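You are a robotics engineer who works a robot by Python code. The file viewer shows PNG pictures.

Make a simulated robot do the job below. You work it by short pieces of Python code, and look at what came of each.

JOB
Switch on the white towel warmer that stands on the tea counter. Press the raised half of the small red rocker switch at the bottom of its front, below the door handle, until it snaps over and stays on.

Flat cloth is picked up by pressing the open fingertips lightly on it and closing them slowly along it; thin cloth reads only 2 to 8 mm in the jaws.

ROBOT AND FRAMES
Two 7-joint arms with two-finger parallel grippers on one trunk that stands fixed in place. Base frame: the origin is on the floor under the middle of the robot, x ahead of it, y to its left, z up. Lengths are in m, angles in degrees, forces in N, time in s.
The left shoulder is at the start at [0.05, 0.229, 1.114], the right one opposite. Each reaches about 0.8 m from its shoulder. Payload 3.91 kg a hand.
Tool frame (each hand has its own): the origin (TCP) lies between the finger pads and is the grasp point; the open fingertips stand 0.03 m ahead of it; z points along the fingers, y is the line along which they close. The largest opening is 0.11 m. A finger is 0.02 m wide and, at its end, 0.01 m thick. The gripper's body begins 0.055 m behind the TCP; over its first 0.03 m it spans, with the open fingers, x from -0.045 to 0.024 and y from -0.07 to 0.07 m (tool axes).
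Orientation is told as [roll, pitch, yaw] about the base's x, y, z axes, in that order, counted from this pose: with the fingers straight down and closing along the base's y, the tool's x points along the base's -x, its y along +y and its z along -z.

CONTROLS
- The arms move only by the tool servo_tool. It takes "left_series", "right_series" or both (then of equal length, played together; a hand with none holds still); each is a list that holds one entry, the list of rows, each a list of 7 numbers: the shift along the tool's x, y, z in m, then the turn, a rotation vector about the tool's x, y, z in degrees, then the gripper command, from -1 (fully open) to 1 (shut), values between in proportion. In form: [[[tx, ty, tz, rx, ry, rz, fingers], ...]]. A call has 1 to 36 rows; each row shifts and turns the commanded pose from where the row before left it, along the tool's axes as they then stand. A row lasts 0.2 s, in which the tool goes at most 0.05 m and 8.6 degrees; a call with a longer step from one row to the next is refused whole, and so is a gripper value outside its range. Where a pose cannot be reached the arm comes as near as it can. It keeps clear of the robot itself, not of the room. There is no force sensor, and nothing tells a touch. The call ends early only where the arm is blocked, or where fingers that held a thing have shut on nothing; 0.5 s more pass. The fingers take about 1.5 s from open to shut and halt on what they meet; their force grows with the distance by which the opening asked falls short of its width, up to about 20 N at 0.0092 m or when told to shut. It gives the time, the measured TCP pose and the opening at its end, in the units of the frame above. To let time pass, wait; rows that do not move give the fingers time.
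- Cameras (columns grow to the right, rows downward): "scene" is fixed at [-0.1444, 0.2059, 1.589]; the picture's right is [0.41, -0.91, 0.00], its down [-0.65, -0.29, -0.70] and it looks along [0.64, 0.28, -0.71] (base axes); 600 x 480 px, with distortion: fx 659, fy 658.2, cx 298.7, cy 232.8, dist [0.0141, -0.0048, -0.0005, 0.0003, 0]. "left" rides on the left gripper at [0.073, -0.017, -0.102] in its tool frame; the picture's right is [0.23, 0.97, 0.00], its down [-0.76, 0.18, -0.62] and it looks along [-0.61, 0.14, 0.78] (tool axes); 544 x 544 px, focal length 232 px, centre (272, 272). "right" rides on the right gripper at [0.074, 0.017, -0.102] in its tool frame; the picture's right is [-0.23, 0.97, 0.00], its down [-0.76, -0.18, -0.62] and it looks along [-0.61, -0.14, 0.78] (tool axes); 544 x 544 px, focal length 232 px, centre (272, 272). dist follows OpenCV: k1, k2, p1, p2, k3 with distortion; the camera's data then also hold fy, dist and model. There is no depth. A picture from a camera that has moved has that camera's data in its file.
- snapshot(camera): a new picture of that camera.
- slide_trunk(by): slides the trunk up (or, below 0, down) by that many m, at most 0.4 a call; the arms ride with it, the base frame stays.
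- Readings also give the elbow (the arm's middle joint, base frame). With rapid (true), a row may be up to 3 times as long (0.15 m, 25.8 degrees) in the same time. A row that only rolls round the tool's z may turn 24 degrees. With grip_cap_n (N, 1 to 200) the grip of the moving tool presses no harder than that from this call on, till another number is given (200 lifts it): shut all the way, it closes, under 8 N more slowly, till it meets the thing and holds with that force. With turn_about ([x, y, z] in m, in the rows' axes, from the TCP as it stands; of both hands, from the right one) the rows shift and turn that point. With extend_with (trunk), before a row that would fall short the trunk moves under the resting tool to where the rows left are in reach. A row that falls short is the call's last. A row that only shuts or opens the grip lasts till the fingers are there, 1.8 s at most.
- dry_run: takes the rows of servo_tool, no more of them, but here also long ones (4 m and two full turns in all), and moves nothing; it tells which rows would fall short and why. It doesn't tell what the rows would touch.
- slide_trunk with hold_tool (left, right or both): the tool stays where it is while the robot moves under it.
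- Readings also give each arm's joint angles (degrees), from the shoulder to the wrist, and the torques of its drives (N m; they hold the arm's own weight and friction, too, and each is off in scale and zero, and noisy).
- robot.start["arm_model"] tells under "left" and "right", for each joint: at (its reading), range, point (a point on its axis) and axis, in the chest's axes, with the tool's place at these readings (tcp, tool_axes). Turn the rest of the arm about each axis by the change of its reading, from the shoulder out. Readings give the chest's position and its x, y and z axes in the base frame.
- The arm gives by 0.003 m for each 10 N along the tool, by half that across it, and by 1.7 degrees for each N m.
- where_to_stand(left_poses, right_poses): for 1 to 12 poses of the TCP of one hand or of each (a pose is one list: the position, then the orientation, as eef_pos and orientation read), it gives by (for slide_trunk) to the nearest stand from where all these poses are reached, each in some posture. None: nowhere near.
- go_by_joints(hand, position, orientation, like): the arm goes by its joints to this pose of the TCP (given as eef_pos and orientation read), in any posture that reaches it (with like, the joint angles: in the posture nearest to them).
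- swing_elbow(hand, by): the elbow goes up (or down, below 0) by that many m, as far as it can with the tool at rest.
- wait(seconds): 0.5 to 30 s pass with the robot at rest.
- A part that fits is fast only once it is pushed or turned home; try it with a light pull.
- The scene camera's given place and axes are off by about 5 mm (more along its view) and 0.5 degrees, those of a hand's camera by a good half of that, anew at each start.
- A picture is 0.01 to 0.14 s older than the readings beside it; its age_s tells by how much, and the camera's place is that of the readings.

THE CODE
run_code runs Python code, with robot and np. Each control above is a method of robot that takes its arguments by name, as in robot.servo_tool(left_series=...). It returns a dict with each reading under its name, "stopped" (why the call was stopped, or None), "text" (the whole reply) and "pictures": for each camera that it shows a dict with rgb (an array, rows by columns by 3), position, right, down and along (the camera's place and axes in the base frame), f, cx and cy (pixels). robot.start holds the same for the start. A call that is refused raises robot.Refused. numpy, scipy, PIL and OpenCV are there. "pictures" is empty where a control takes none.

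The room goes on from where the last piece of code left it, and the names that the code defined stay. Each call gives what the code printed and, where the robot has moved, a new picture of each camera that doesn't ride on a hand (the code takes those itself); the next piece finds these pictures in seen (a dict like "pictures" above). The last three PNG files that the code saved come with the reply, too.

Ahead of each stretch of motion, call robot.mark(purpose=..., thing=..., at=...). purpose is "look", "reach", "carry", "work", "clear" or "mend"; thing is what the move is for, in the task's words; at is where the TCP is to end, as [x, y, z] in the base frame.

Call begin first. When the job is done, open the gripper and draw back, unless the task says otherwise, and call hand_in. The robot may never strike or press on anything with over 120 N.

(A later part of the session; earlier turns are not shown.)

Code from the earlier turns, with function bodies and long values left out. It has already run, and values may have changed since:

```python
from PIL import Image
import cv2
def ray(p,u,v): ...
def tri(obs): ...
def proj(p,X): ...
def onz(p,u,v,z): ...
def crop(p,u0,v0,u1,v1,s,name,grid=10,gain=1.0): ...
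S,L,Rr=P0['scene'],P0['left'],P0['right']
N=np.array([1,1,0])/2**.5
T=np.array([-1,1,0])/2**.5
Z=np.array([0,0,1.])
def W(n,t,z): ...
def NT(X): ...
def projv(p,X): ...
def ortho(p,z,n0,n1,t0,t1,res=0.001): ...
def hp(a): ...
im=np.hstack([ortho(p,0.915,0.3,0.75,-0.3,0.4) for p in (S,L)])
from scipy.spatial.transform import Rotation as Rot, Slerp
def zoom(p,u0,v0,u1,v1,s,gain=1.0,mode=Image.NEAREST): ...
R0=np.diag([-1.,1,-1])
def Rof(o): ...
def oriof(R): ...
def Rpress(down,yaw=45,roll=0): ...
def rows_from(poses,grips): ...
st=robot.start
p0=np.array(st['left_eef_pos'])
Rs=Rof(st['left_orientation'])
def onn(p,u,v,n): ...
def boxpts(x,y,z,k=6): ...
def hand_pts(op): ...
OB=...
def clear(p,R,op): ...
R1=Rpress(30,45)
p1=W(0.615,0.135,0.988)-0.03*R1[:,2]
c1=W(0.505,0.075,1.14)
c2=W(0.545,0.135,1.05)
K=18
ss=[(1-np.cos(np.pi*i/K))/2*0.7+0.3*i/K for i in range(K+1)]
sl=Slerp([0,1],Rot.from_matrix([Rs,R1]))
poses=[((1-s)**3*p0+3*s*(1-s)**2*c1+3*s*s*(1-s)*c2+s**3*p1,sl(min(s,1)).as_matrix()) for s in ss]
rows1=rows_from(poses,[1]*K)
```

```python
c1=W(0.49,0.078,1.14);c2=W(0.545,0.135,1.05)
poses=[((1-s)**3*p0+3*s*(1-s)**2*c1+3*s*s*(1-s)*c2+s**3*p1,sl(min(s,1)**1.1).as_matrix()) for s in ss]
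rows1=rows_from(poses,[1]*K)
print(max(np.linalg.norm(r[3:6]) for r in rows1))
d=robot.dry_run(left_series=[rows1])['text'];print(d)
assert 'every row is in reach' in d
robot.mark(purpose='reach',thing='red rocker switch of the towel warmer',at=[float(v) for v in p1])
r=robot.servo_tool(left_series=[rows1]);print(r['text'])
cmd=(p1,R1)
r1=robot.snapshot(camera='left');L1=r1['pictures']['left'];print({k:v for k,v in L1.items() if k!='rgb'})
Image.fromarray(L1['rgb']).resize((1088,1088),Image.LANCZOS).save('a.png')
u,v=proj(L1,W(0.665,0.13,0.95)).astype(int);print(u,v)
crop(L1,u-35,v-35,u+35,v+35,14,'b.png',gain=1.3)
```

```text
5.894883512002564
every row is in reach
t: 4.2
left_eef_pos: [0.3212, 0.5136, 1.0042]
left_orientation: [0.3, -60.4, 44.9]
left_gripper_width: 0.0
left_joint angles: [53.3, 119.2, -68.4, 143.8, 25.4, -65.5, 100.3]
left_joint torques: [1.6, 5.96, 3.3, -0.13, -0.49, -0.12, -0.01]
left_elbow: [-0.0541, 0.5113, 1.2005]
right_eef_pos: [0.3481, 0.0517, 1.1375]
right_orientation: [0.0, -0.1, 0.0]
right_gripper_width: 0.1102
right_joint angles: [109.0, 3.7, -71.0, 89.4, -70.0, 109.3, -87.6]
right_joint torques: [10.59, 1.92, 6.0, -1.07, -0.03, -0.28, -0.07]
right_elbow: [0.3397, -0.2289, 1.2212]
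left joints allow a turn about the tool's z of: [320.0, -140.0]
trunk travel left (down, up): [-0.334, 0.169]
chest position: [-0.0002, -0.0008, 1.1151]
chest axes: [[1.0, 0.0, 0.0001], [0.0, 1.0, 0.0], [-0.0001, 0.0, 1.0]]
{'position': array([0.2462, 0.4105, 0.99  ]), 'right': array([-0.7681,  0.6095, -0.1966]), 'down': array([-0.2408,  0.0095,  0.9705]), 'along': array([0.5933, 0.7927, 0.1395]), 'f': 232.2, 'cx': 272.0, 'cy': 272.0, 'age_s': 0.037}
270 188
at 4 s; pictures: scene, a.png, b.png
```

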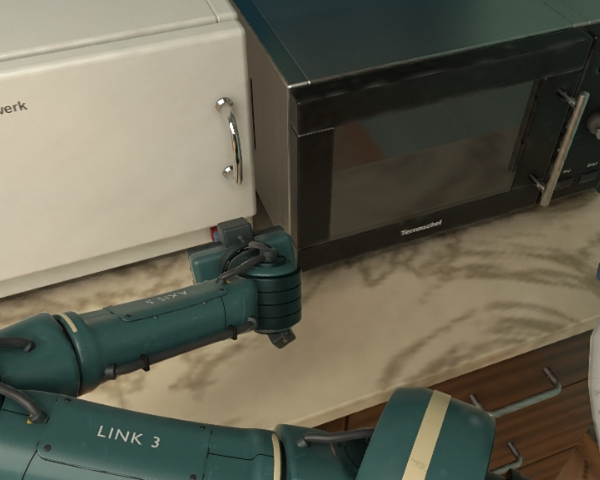

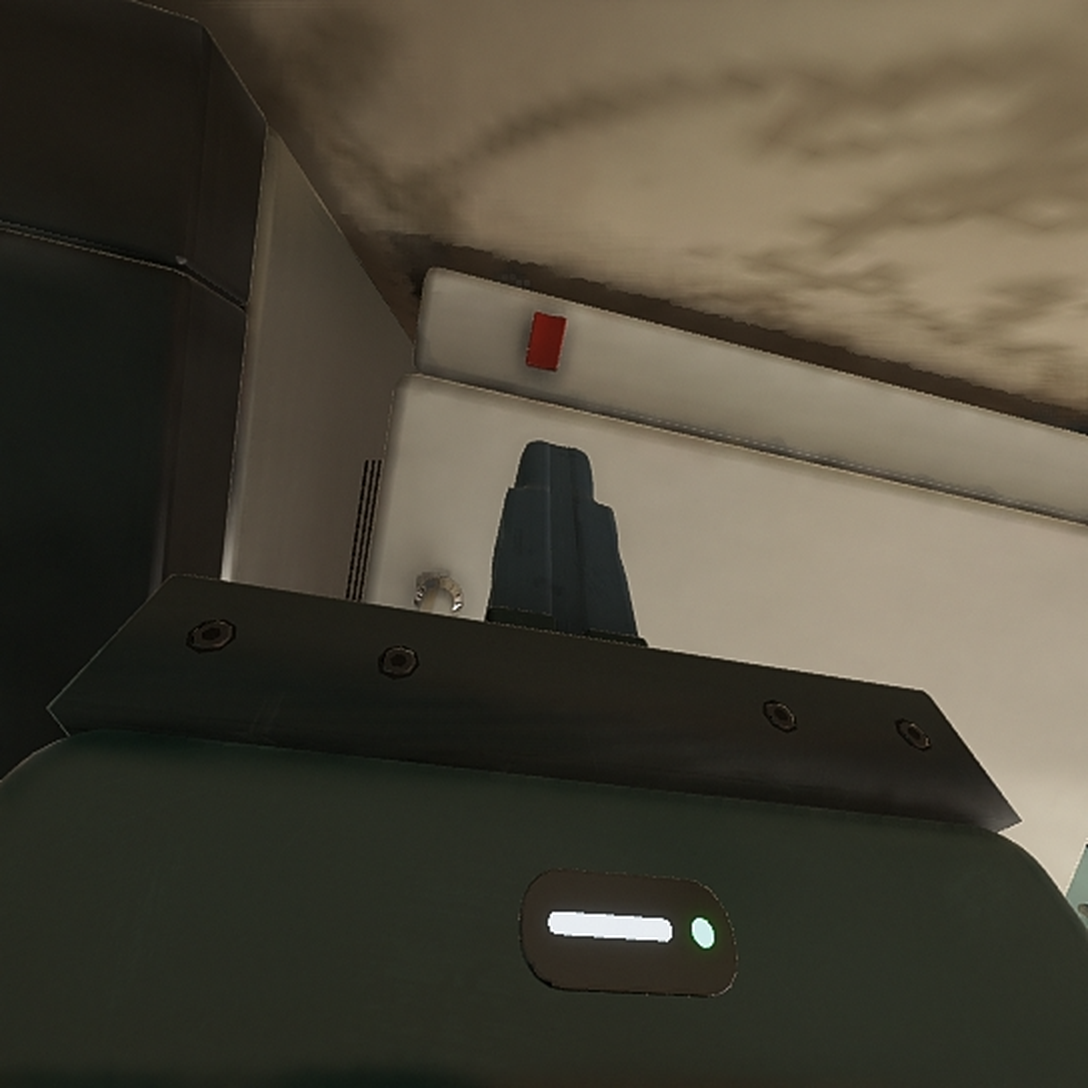

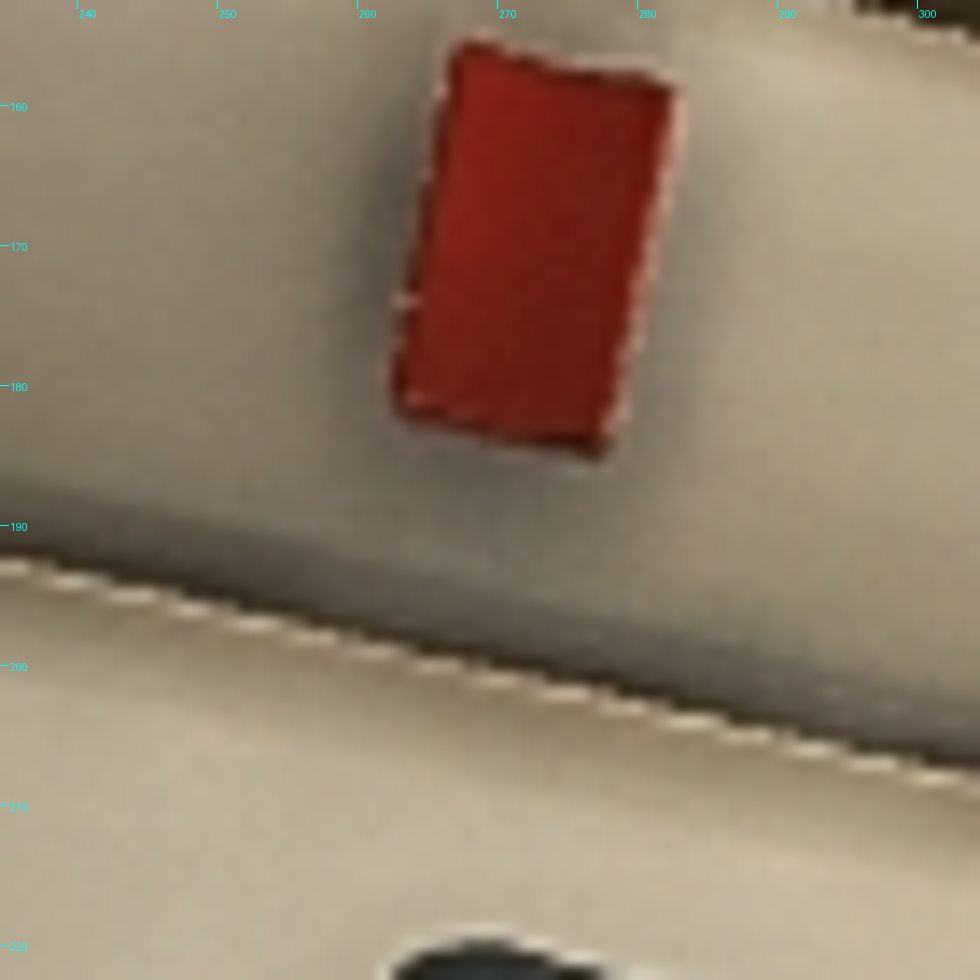

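```python
S1=seen['scene']
def T3(o):
    X,e=tri(o);return NT(X),np.round(e,4)
print('bottom left ',T3([(L,362.2,200.8),(L1,283,158.6)]))
print('bottom mid  ',T3([(L,358.2,204.3),(L1,275,157.4)]))
print('bottom right',T3([(L,353.3,206),(L1,266.7,155)]))
print('plinth corner',T3([(L,326.5,222),(L1,214,134)]))
print('door corner',T3([(L,326,229.5),(L1,200,188)]))
print('mw corner',T3([(L,277.5,181),(L1,101,11)]))
for u,v in [(266.7,155),(283,158.6),(278,185.3),(262.2,182.2),(278,183.5),(275,148),(270,200.5)]:print(u,v,onn(L1,u,v,0.667))
Rm=Rof(r1['left_orientation']) if 'left_orientation' in r1 else Rof(r['left_orientation']);pm=np.array(r['left_eef_pos'])
for q in [(.01,-.01,.03),(.01,0,.03),(.01,.01,.03),(-.01,-.01,.03),(.01,0,-.03)]:print(q,proj(L1,pm+Rm@np.array(q)))
print('cam in scene',proj(S1,L1['position']))
for z in np.arange(0.885,0.912,0.0025):
    a=hp(ortho(L,z,0.57,0.665,0.085,0.22));b=hp(ortho(L1,z,0.57,0.665,0.085,0.22))
    a=a[:55];b=b[:55]
    print(round(z,4),round(float(np.corrcoef(a.ravel(),b.ravel())[0,1]),2))
crop(L1,235,205,330,330,8,'a.png',gain=2.5)
crop(S1,170,200,320,360,6,'b.png',gain=1.8)
Image.fromarray(zoom(L1,252,148,292,192,22,1.9)).save('c.png')
```

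```text
bottom left  (array([0.6775, 0.138 , 0.9206]), array([0.0015, 0.0015]))
bottom mid   (array([0.6796, 0.1311, 0.9206]), array([0.0014, 0.0014]))
bottom right (array([0.6781, 0.1236, 0.9209]), array([0.0015, 0.0015]))
plinth corner (array([0.6854, 0.0769, 0.9127]), array([0.0022, 0.0022]))
door corner (array([0.6691, 0.0745, 0.9614]), array([0.0012, 0.0012]))
mw corner (array([0.5862, 0.0426, 0.9119]), array([0.0019, 0.0019]))
266.7 155 [0.667  0.1218 0.9244]
283 158.6 [0.667  0.1355 0.9239]
278 185.3 [0.667  0.1357 0.9455]
262.2 182.2 [0.667  0.1223 0.946 ]
278 183.5 [0.667  0.1354 0.9441]
275 148 [0.667  0.1274 0.9175]
270 200.5 [0.667  0.1315 0.959 ]
(0.01, -0.01, 0.03) [264.0649 221.5374]
(0.01, 0, 0.03) [279.6651 224.8862]
(0.01, 0.01, 0.03) [294.9712 228.1718]
(-0.01, -0.01, 0.03) [257.933  248.0987]
(0.01, 0, -0.03) [282.8648 290.1233]
cam in scene [273.0486 327.6416]
0.885 0.1
0.8875 0.25
0.89 0.43
0.8925 0.7
0.895 0.9
0.8975 0.78
0.9 0.42
0.9025 0.15
0.905 0.08
0.9075 0.22
0.91 0.37
at 4 s; pictures: a.png, b.png, c.png
```

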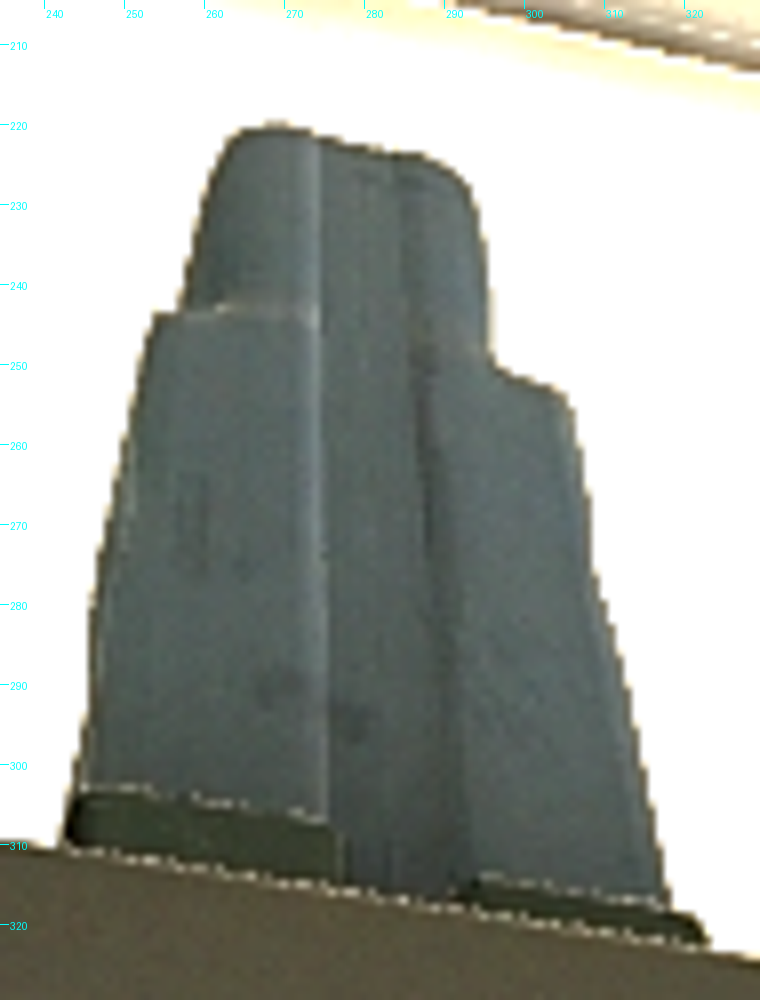

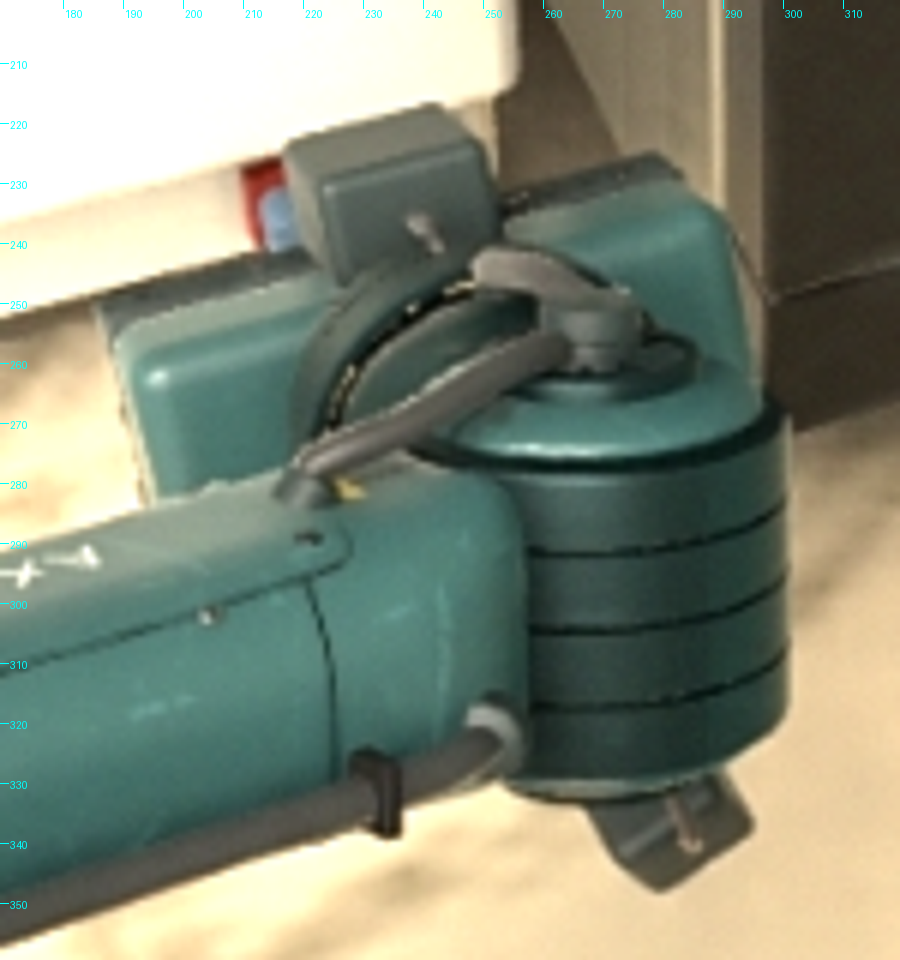

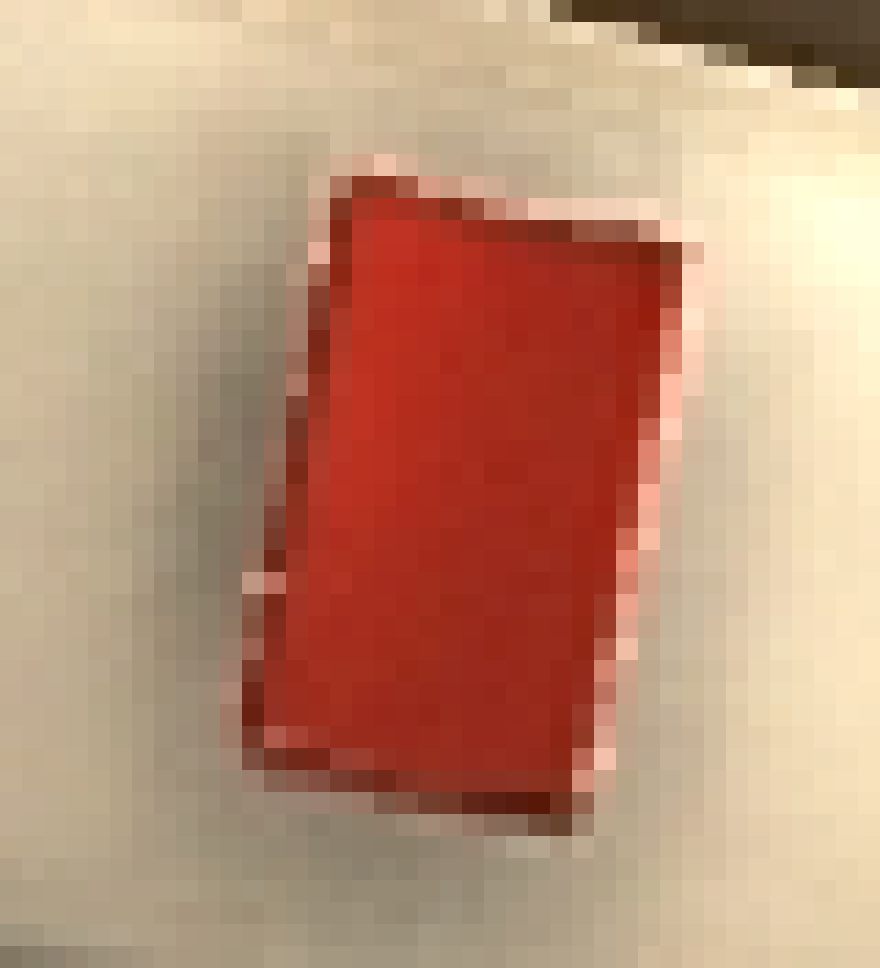

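```python
from scipy.ndimage import map_coordinates
def lum(p): return p['rgb'].astype(float)@np.array([.299,.587,.114])
def profile(p,z,ts,n0,n1,chan=None):
    g=lum(p) if chan is None else chan;out=[]
    ns=np.arange(n0,n1,0.0001)
    for t in ts:
        X=ns[:,None]*N+t*T+z*Z;u,v=projv(p,X)
        s=map_coordinates(g,[v,u],order=3)
        d=np.gradient(s);i=np.argmin(d)
        lo=i
        while lo>0 and d[lo]<0.3*d[i]:lo-=1
        hi=i
        while hi<len(d)-1 and d[hi]<0.3*d[i]:hi+=1
        w=-d[lo:hi+1];out.append((ns[lo:hi+1]*w).sum()/w.sum())
    return np.array(out)
zb=0.921;ims=[]
for nm,p,(u,v) in [('L',L,(358,203.8)),('L1',L1,(274.8,157)),('S',S,(216.5,238.8))]:
    c=NT(onz(p,u,v,zb));print(nm,c)
    ts=c[1]+np.arange(0.006,-0.0061,-0.001)
    pr=profile(p,zb,ts,c[0]-0.004,c[0]+0.004)
    print(np.round((pr-c[0])*1000,1),'slope deg',np.degrees(np.polyfit(ts,pr,1)[0]))
    nn,tt=np.meshgrid(np.arange(c[0]+0.03,c[0]-0.015,-0.00007),np.arange(c[1]+0.015,c[1]-0.015,-0.00007),indexing='ij')
    uu,vv=projv(p,nn[...,None]*N+tt[...,None]*T+Z*zb)
    ims.append(np.clip(cv2.remap(p['rgb'],uu,vv,cv2.INTER_CUBIC)*1.5,0,255).astype(np.uint8)[:640,:425])
Image.fromarray(np.hstack(ims)).save('a.png')
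# frontal rectification
def front(p,n,t0,t1,z0,z1,res,gain=1.6):
    zz,tt=np.meshgrid(np.arange(z1,z0,-res),np.arange(t1,t0,-res),indexing='ij')
    uu,vv=projv(p,n*N+tt[...,None]*T+zz[...,None]*Z)
    return np.clip(cv2.remap(p['rgb'],uu,vv,cv2.INTER_CUBIC)*gain,0,255).astype(np.uint8)
Image.fromarray(front(L1,0.678,0.10,0.16,0.905,0.965,0.00007)).save('b.png')
```

```text
L [0.6785 0.1324 0.921 ]
[-0.6 -0.8 -0.2  0.3  0.8  1.3  1.3  1.   1.1  1.   0.5  0.2 -0.1] slope deg -4.097913737757571
L1 [0.6772 0.1293 0.921 ]
[-0.7 -1.5 -1.4 -0.5 -0.1  0.6  1.2  0.9  0.2  0.9  0.3 -0.   0.4] slope deg -8.178972748004051
S [0.6865 0.1239 0.921 ]
[ 2.  -0.3  0.   0.1  0.3  0.9  0.9  0.8  0.6  0.3  0.2  0.3  0.6] slope deg 1.0321788376550665
at 4 s; pictures: a.png, b.png
```

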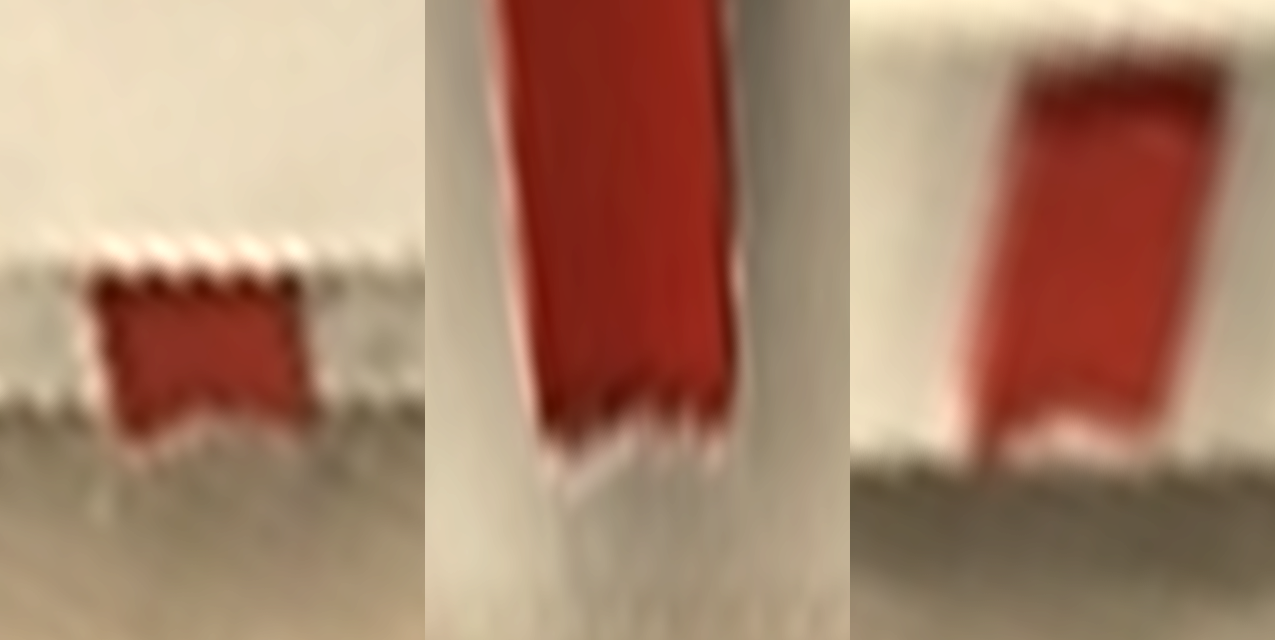

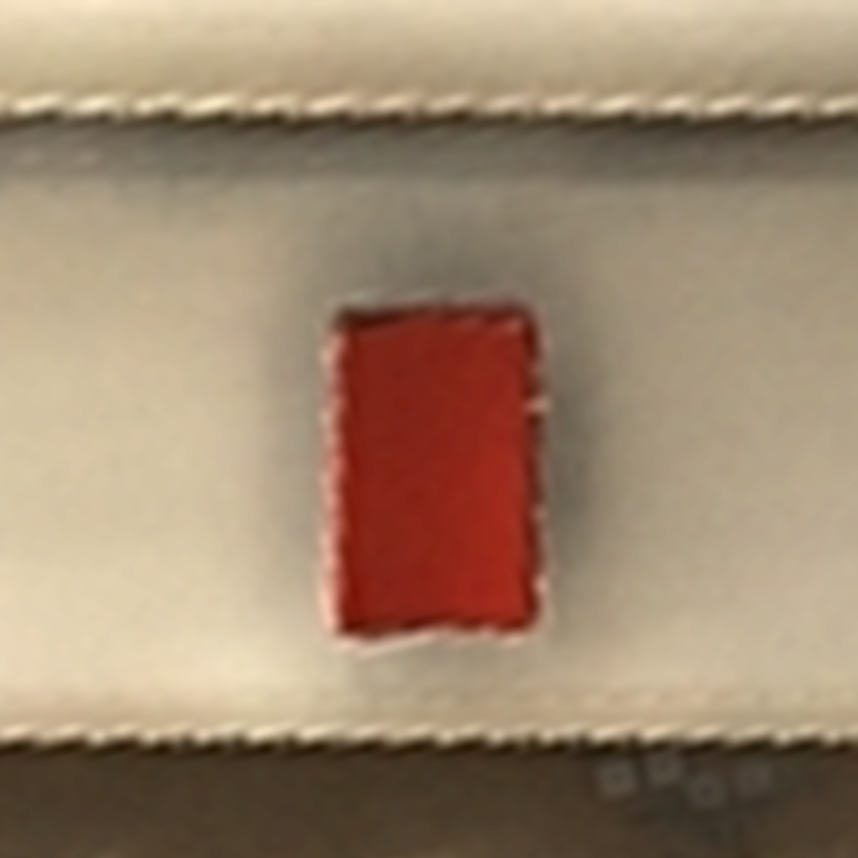

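```python
from scipy.optimize import least_squares
crop(L,150,185,200,245,14,'a.png',gain=1.6)
crop(L,340,225,400,285,14,'b.png',gain=1.6)
for s in (-1,1):
    for q in [(.01,s*.0548,.03),(-.01,s*.0548,.03),(.01,s*.0648,.03)]:print(q,proj(L,p0+Rs@np.array(q))-0.5)
print('handle low',T3([(L,357,228.7),(L1,217,292)]), 'post',onn(L1,219,296,0.668))
for u,v in [(217,223),(241,216),(248,223),(223,230)]:
    o,d=ray(S1,u,v);o=Rm.T@(o-pm);d=Rm.T@d;print('top box',o+d*(-0.045-o[0])/d[0])
# marble matches between the two left pictures
matches=[]
box=(0.55,0.66,0.05,0.30);zc=0.895
A=hp(ortho(L,zc,*box));B=hp(ortho(L1,zc,*box))
Image.fromarray(np.vstack([ortho(L,zc,*box,res=0.00025),ortho(L1,zc,*box,res=0.00025)])).save('c.png')
for i in range(20,95,15):
    for j in range(25,230,20):
        tp=A[i-14:i+14,j-14:j+14];rg=B[i-20:i+20,j-20:j+20]
        if rg.shape!=(40,40):continue
        m=cv2.matchTemplate(rg,tp,cv2.TM_CCOEFF_NORMED);_,mx,_,(a,b)=cv2.minMaxLoc(m)
        if mx>0.9 and 0<a<12 and 0<b<12:
            da=0.5*(m[b,a-1]-m[b,a+1])/(m[b,a-1]-2*m[b,a]+m[b,a+1]);db=0.5*(m[b-1,a]-m[b+1,a])/(m[b-1,a]-2*m[b,a]+m[b+1,a])
            Xa=W(box[1]-i*.001,box[3]-j*.001,zc);Xb=W(box[1]-(i+b+db-6)*.001,box[3]-(j+a+da-6)*.001,zc)
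            matches.append((proj(L,Xa),proj(L1,Xb),Xa));print(NT(Xa),round(mx,2),round(float(b+db-6),1),round(float(a+da-6),1))
```

```text
(0.01, -0.0548, 0.03) [185.7464 200.9649]
(-0.01, -0.0548, 0.03) [185.6434 230.7045]
(0.01, -0.0648, 0.03) [167.9899 197.1658]
(0.01, 0.0548, 0.03) [358.3414 237.8927]
(-0.01, 0.0548, 0.03) [345.4599 262.0415]
(0.01, 0.0648, 0.03) [372.3244 240.8844]
handle low (array([0.6403, 0.1061, 1.0381]), array([0.0031, 0.0031])) post [0.668  0.1032 1.0486]
top box [-0.045   0.0081 -0.0511]
top box [-0.045  -0.0209 -0.0481]
top box [-0.045  -0.0201 -0.0838]
top box [-0.045   0.0085 -0.0852]
[0.64  0.275 0.895] 0.99 -1.4 -0.2
[0.64  0.255 0.895] 0.99 -1.5 -0.2
[0.64  0.235 0.895] 0.99 -1.8 0.8
[0.64  0.215 0.895] 0.99 -1.8 1.0
[0.64  0.195 0.895] 0.99 -1.7 1.2
[0.64  0.175 0.895] 0.98 -1.9 1.7
[0.64  0.095 0.895] 0.97 -2.3 3.7
[0.64  0.075 0.895] 0.96 -2.3 3.6
[0.625 0.275 0.895] 0.93 -1.9 0.4
[0.625 0.255 0.895] 0.99 -1.3 0.3
[0.625 0.235 0.895] 0.99 -1.2 0.4
[0.625 0.215 0.895] 0.99 -1.5 0.7
[0.625 0.195 0.895] 0.99 -1.5 1.1
[0.625 0.175 0.895] 0.92 -1.5 3.2
[0.625 0.115 0.895] 0.99 -1.4 2.7
[0.625 0.095 0.895] 0.98 -1.3 2.8
[0.61  0.235 0.895] 0.99 -0.9 0.4
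[0.61  0.215 0.895] 1.0 -1.1 0.7
[0.61  0.195 0.895] 1.0 -1.2 0.9
[0.61  0.175 0.895] 0.96 -0.7 1.7
[0.61  0.155 0.895] 0.94 -0.4 1.0
[0.61  0.135 0.895] 0.98 -1.0 2.1
[0.61  0.115 0.895] 0.99 -1.3 2.8
[0.61  0.095 0.895] 0.94 -2.7 4.2
[0.595 0.215 0.895] 0.99 -1.2 0.8
[0.595 0.195 0.895] 0.99 -0.8 1.3
[0.595 0.175 0.895] 0.99 -1.1 1.6
[0.595 0.155 0.895] 0.97 -0.9 2.2
[0.58  0.195 0.895] 0.98 -0.6 1.4
at 4 s; pictures: a.png, b.png, c.png
```

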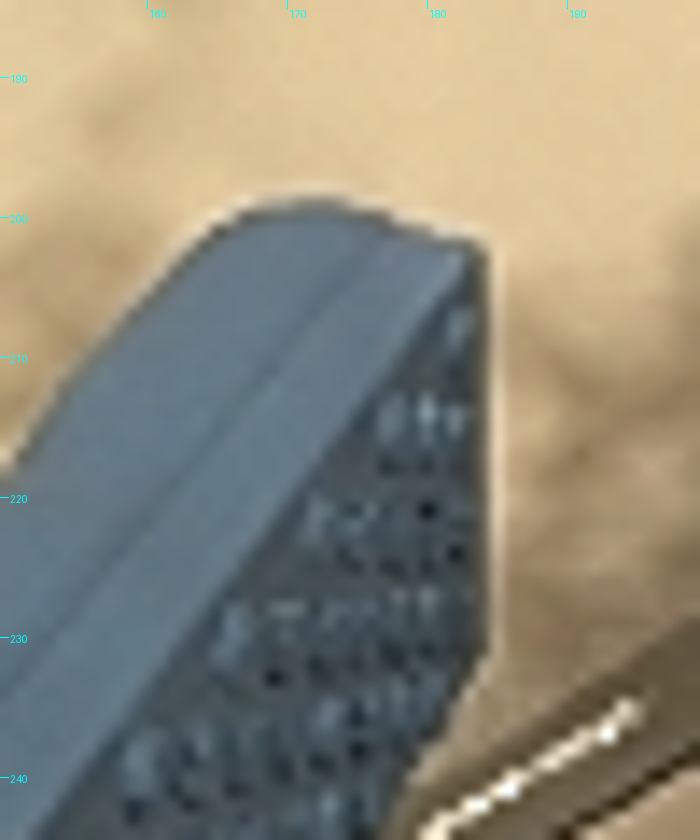

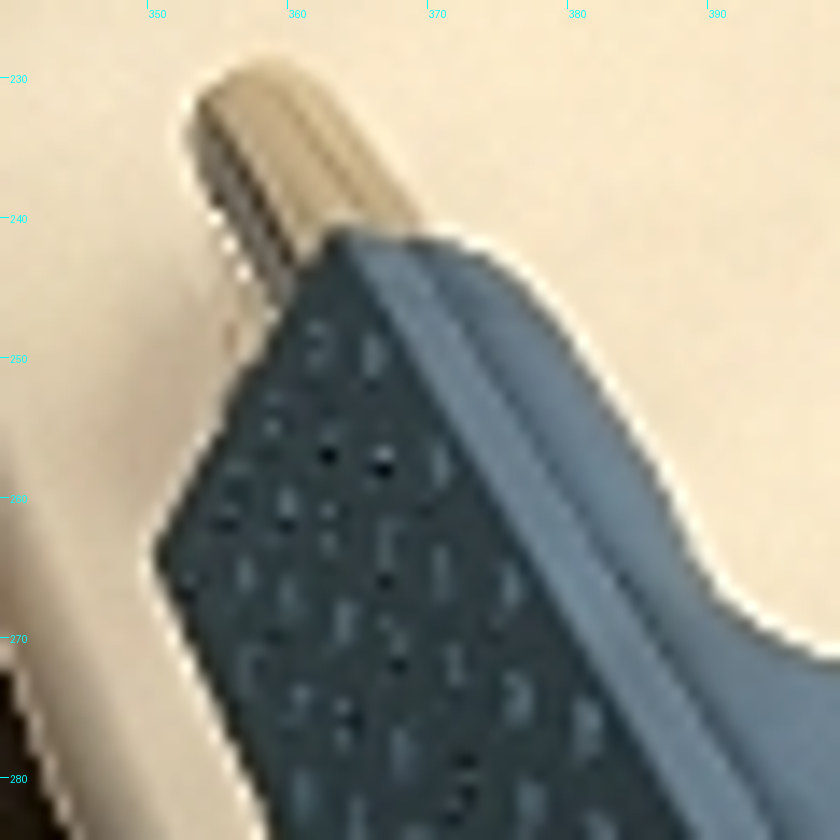

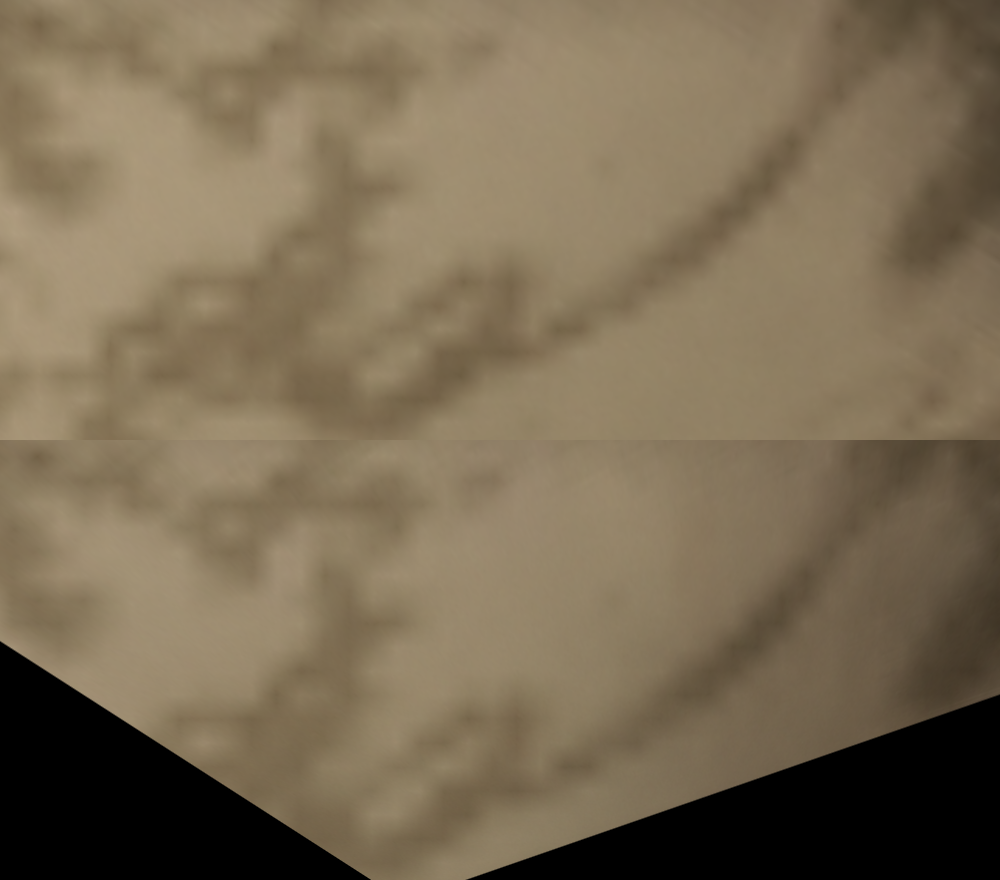

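```python
def adj(p,m,e=np.zeros(6)):
    C=np.c_[p['right'],p['down'],p['along']]
    C2=Rot.from_rotvec(e[3:]).as_matrix()@C@Rot.from_rotvec(m[3:]).as_matrix()
    q=dict(p);q.update(position=p['position']+C@m[:3]+e[:3],right=C2[:,0],down=C2[:,1],along=C2[:,2]);return q
fing=[(0,(.01,-.055,.03),(184.3,201.8)),(0,(-.01,-.055,.03),(184.5,231)),(0,(.01,.055,.03),(363.3,240.3)),(0,(-.01,.055,.03),(350.3,264.3)),(1,(.01,0,.03),(279.3,222.8))]
pts=[[(0,362.2,200.8),(1,283,158.6)],[(0,353.3,206),(1,266.7,155)],[(0,277.5,181),(1,101,11)]]
cams=[L,L1];tools=[(p0,Rs),(pm,Rm)]
def fit(cams,tools,pts,zprior=None):
    nc=len(cams)
    def res(x):
        m=x[:6];zc=x[6];tipd=x[7];E=x[8:8+6*nc].reshape(nc,6);X=x[8+6*nc:].reshape(-1,3)
        cs=[adj(c,m,e) for c,e in zip(cams,E)]
        o=[m[:3]/[.003,.003,.005],m[3:]/np.radians(.3),[tipd/.001],(E[:,:3]/.0005).ravel(),(E[:,3:]/np.radians(.1)).ravel()]
        if zprior:o.append([(zc-zprior)/.0003])
        for i,q,uv in fing:o.append((proj(adj(cams[i],m),tools[i][0]+tools[i][1]@(np.array(q)+[0,0,tipd]))-uv)/0.8)
        for ua,ub,_ in matches:o.append((onz(cs[0],*ua,zc)-onz(cs[1],*ub,zc))[:2]/0.0008)
        for Xi,ob in zip(X,pts):
            for i,u,v in ob:o.append((proj(cs[i],Xi)-[u,v])/0.5)
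        return np.concatenate(o)
    x0=np.r_[np.zeros(6),0.896,0,np.zeros(6*nc),np.concatenate([tri([(cams[i],u,v) for i,u,v in ob])[0] for ob in pts])]
    s=least_squares(res,x0,loss='soft_l1',x_scale=0.001);x=s.x
    C=np.linalg.inv(s.jac.T@s.jac);k=8+6*nc
    print('cost',s.cost,'mount',x[:3],np.degrees(x[3:6]),'zc',x[6],'tip',x[7])
    for j,Xi in enumerate(x[k:].reshape(-1,3)):
        c=C[k+3*j:k+3*j+3,k+3*j:k+3*j+3];print(NT(Xi),'sd',np.sqrt([N@c@N,T@c@T,c[2,2]]))
    return x
x=fit(cams,tools,pts);x2=fit(cams,tools,pts,0.9)
L1a=adj(L1,x[:6],x[14:20])
for u,v in [(266.7,155),(283,158.6),(278,183.5),(262.2,181.2),(270,200.5)]:print(u,v,onn(L1a,u,v,0.678))
```

```text
cost 12.171617670806492 mount [-0.0005 -0.001   0.0042] [-0.0662 -0.1299  0.0571] zc 0.8991359638847773 tip -0.000494059348393112
[0.6761 0.1359 0.9224] sd [0.0015 0.0008 0.0011]
[0.6768 0.1219 0.9226] sd [0.0015 0.0008 0.0011]
[0.5873 0.0424 0.913 ] sd [0.0013 0.0009 0.0011]
cost 12.500993167894801 mount [-0.0005 -0.0008  0.0042] [-0.0476 -0.1422  0.0529] zc 0.8999322175219425 tip -0.0006731197865796786
[0.6756 0.1358 0.9232] sd [0.0014 0.0008 0.0007]
[0.6763 0.1218 0.9233] sd [0.0014 0.0008 0.0007]
[0.587  0.0425 0.9136] sd [0.0012 0.0009 0.0007]
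266.7 155 [0.678  0.1218 0.9222]
283 158.6 [0.678  0.136  0.9218]
278 183.5 [0.678  0.1358 0.9426]
262.2 181.2 [0.678  0.1221 0.9438]
270 200.5 [0.678  0.1318 0.958 ]
at 4 s; pictures: none, as the robot has not moved
```

```python
OB={'mw':([0.585,-0.45,0.9],[0.95,0.048,1.22]),'door':([0.666,0.07,0.958],[0.95,0.5,1.25]),'plinth':([0.682,0.07,0.91],[0.95,0.5,0.96]),'handle':([0.615,0.095,1.04],[0.67,0.113,1.17]),'counter':([0.385,-1,0.8],[1,1,0.900])}
R2=Rpress(36,45);EDGE=np.array([-0.01,0,0.0295])
def tcp_for(n,t=0.138,z=0.934): return W(n,t,z)-R2@EDGE
p2=tcp_for(0.665)
print('at press',clear(tcp_for(0.679),R2,0))
K=9;ss=[(1-np.cos(np.pi*i/K))/2*0.7+0.3*i/K for i in range(K+1)]
sl=Slerp([0,1],Rot.from_matrix([R1,R2]))
c1=p1+W(0.012,0.001,-0.025);c2=p2+W(-0.02,0,0.005)
poses=[((1-s)**3*p1+3*s*(1-s)**2*c1+3*s*s*(1-s)*c2+s**3*p2,sl(min(s,1)).as_matrix()) for s in ss]
for p,R in poses:print(NT(p+R@EDGE),clear(p,R,0))
rows2=rows_from(poses,[1]*K)
d=robot.dry_run(left_series=[rows2])['text'];print(d)
assert 'every row is in reach' in d and min(v[0] for p,R in poses for v in clear(p,R,0).values())>0.007
robot.mark(purpose='reach',thing='raised half of the red rocker switch',at=[float(v) for v in p2])
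r2=robot.servo_tool(left_series=[rows2]);print(r2['text'])
def edge(r): return NT(np.array(r['left_eef_pos'])+Rof(r['left_orientation'])@EDGE)
print('edge',edge(r2))
L2=robot.snapshot(camera='left')['pictures']['left']
Image.fromarray(L2['rgb']).resize((1088,1088),Image.LANCZOS).save('a.png')
crop(L2,235,200,315,280,12,'b.png',gain=1.8)
```

```text
at press {'mw': (0.02, 'body'), 'door': (0.014, 'fing'), 'plinth': (0.003, 'fing'), 'handle': (0.013, 'body'), 'counter': (0.015, 'cam')}
[0.6196 0.135  0.9969] {'mw': (0.027, 'body'), 'door': (0.046, 'fing'), 'plinth': (0.072, 'fing'), 'handle': (0.037, 'fing'), 'counter': (0.061, 'cam')}
[0.6215 0.1352 0.9926] {'mw': (0.025, 'body'), 'door': (0.044, 'fing'), 'plinth': (0.068, 'fing'), 'handle': (0.039, 'fing'), 'counter': (0.058, 'cam')}
[0.625  0.1355 0.9851] {'mw': (0.023, 'body'), 'door': (0.041, 'fing'), 'plinth': (0.062, 'fing'), 'handle': (0.043, 'fing'), 'counter': (0.052, 'cam')}
[0.6299 0.136  0.9749] {'mw': (0.02, 'body'), 'door': (0.036, 'fing'), 'plinth': (0.054, 'fing'), 'handle': (0.039, 'body'), 'counter': (0.044, 'cam')}
[0.6359 0.1366 0.9636] {'mw': (0.019, 'body'), 'door': (0.03, 'fing'), 'plinth': (0.046, 'fing'), 'handle': (0.032, 'body'), 'counter': (0.035, 'cam')}
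[0.6428 0.1372 0.9527] {'mw': (0.019, 'body'), 'door': (0.023, 'fing'), 'plinth': (0.039, 'fing'), 'handle': (0.026, 'body'), 'counter': (0.027, 'cam')}
[0.65   0.1376 0.944 ] {'mw': (0.02, 'body'), 'door': (0.021, 'fing'), 'plinth': (0.032, 'fing'), 'handle': (0.025, 'body'), 'counter': (0.02, 'cam')}
[0.6566 0.1379 0.9382] {'mw': (0.02, 'body'), 'door': (0.022, 'fing'), 'plinth': (0.025, 'fing'), 'handle': (0.024, 'body'), 'counter': (0.017, 'cam')}
[0.6618 0.138  0.9352] {'mw': (0.02, 'body'), 'door': (0.022, 'fing'), 'plinth': (0.02, 'fing'), 'handle': (0.023, 'body'), 'counter': (0.015, 'cam')}
[0.665 0.138 0.934] {'mw': (0.02, 'body'), 'door': (0.02, 'fing'), 'plinth': (0.017, 'fing'), 'handle': (0.021, 'body'), 'counter': (0.015, 'cam')}
every row is in reach
t: 6.3
left_eef_pos: [0.3519, 0.5466, 0.9443]
left_orientation: [0.2, -54.2, 44.8]
left_gripper_width: 0.0
left_joint angles: [49.7, 110.8, -72.2, 130.8, 25.6, -59.0, 98.6]
left_joint torques: [2.09, 6.54, 3.65, -0.29, -0.34, -0.24, -0.06]
left_elbow: [-0.0156, 0.5259, 1.1777]
right_eef_pos: [0.3482, 0.0517, 1.1374]
right_orientation: [0.0, -0.1, 0.0]
right_gripper_width: 0.1102
right_joint angles: [109.0, 3.7, -71.0, 89.4, -70.0, 109.3, -87.6]
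right_joint torques: [10.43, 1.65, 5.75, -0.9, 0.04, -0.29, -0.06]
right_elbow: [0.3397, -0.2289, 1.2212]
left joints allow a turn about the tool's z of: [340.0, -80.0]
trunk travel left (down, up): [-0.334, 0.169]
chest position: [-0.0002, -0.0008, 1.1151]
chest axes: [[1.0, 0.0, -0.0001], [0.0, 1.0, 0.0], [0.0001, 0.0, 1.0]]
edge [0.6651 0.1377 0.9352]
at 6 s; pictures: scene, a.png, b.png
```

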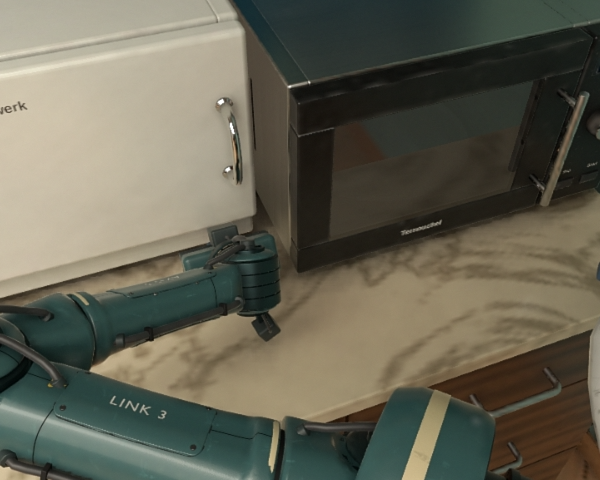

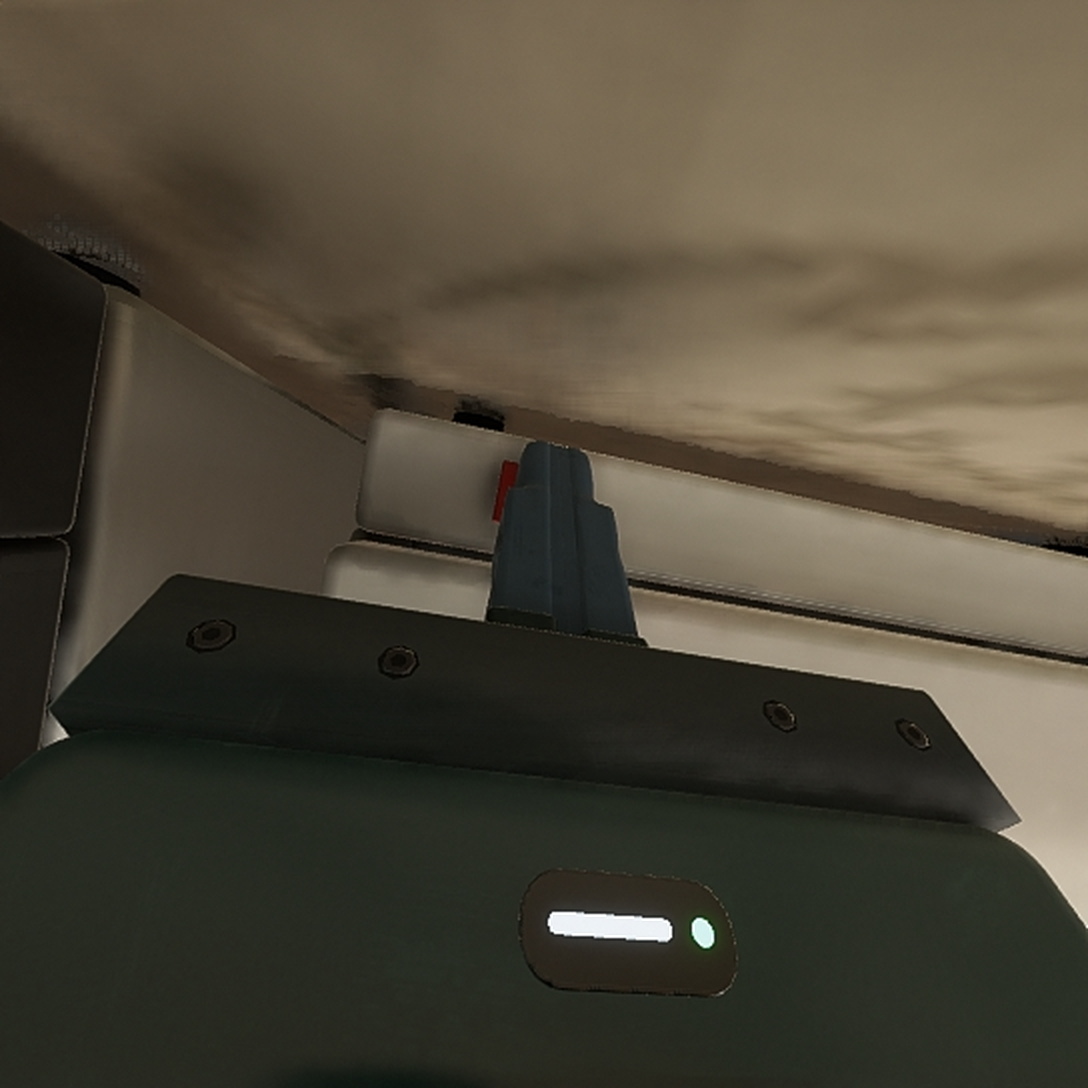

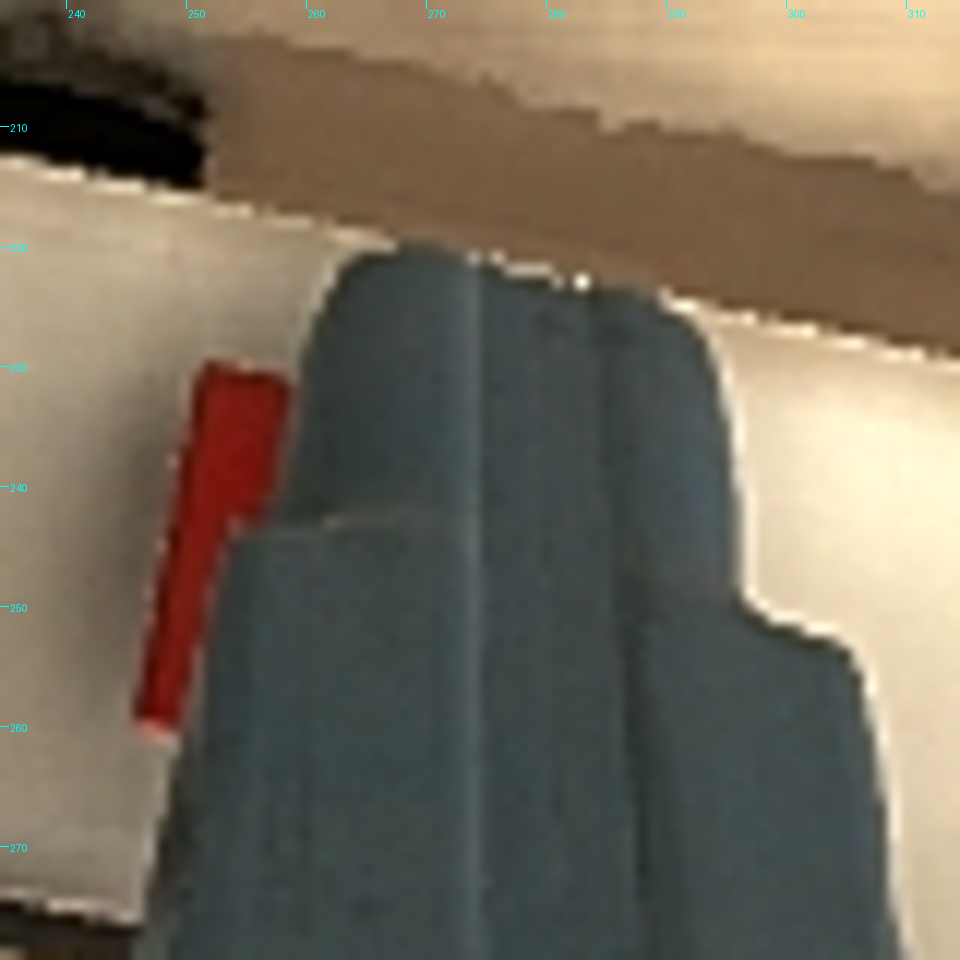

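```python
pts=[[(0,362.2,200.8),(1,283,158.6)],[(0,353.3,206),(1,266.7,155),(2,251.1,229.2)],[(1,262.2,181.3),(2,245.5,259.8)],[(0,277.5,181),(1,101,11)]]
x=fit([L,L1,L2],tools,pts)
L2a=adj(L2,x[:6],x[20:26])
print(onn(L2a,251.1,229.2,0.6765),onn(L2a,245.5,259.8,0.6765),edge(r2))
am=robot.start['arm_model']['left']
def jac(q):
    P=[np.array(a,float) for a in am['point']];A=[np.array(a,float) for a in am['axis']];tcp=np.array(am['tcp']);ax=np.array(am['tool_axes']).T
    tip=tcp+ax@EDGE
    for i in range(7):
        Ri=Rot.from_rotvec(A[i]*np.radians(q[i]-am['at'][i])).as_matrix()
        for j in range(i+1,7):P[j]=P[i]+Ri@(P[j]-P[i]);A[j]=Ri@A[j]
        tip=P[i]+Ri@(tip-P[i])
    return np.array([np.cross(A[i],tip-P[i]) for i in range(7)]),tip
J,tip=jac(r2['left_joint angles']);print(NT(tip+r2['chest position']),'torque per N along N',J@N)
```

```text
cost 14.053668113531238 mount [-0.0006 -0.0008  0.0041] [ 0.0002 -0.0736  0.0967] zc 0.8982931521806143 tip -0.0005827112422564372
[0.6765 0.1366 0.9216] sd [0.0015 0.0007 0.0011]
[0.6776 0.1227 0.9214] sd [0.0015 0.0006 0.0009]
[0.6785 0.1227 0.9431] sd [0.0036 0.0006 0.0009]
[0.5873 0.0427 0.9123] sd [0.0013 0.0009 0.0011]
[0.6765 0.1228 0.9214] [0.6765 0.1227 0.943 ] [0.6651 0.1377 0.9352]
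[0.6642 0.1381 0.9347] torque per N along N [ 0.1275  0.0734  0.1565 -0.3105 -0.1025 -0.0176 -0.    ]
at 6 s; pictures: none, as the robot has not moved
```

```python
p3=tcp_for(0.6797,0.139,0.933)
fr=[0,0.25,0.5,0.68,0.8,0.91,1]
poses=[(p2+(p3-p2)*f,R2) for f in fr]
robot.mark(purpose='work',thing='raised half of the red rocker switch',at=[float(v) for v in p3])
r3=robot.servo_tool(left_series=[rows_from(poses,[1]*6)]);print(r3['text'])
print('edge',edge(r3),'dtau',np.array(r3['left_joint torques'])-r2['left_joint torques'])
L3=robot.snapshot(camera='left')['pictures']['left']
Image.fromarray(L3['rgb']).resize((1088,1088),Image.LANCZOS).save('a.png')
crop(L3,235,200,315,280,12,'b.png',gain=1.8)
```

```text
t: 7.7
left_eef_pos: [0.3575, 0.555, 0.9434]
left_orientation: [0.3, -53.9, 44.9]
left_gripper_width: 0.0
left_joint angles: [49.6, 109.8, -71.5, 128.2, 26.9, -57.8, 97.0]
left_joint torques: [3.02, 6.02, 5.37, -2.35, -1.06, 0.03, -0.07]
left_elbow: [-0.011, 0.5263, 1.177]
right_eef_pos: [0.3472, 0.051, 1.1375]
right_orientation: [0.0, -0.1, 0.0]
right_gripper_width: 0.1102
right_joint angles: [109.0, 3.7, -71.0, 89.4, -70.0, 109.3, -87.6]
right_joint torques: [10.56, 2.13, 6.09, -0.77, 0.01, -0.19, -0.06]
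right_elbow: [0.3397, -0.2289, 1.2212]
left joints allow a turn about the tool's z of: [340.0, -80.0]
trunk travel left (down, up): [-0.334, 0.169]
chest position: [0.0004, -0.0001, 1.1151]
chest axes: [[1.0, 0.0, 0.0009], [0.0, 1.0, 0.0006], [-0.0009, -0.0006, 1.0]]
edge [0.675  0.1398 0.9341] dtau [ 0.93 -0.52  1.72 -2.06 -0.72  0.27 -0.01]
at 8 s; pictures: scene, a.png, b.png
```

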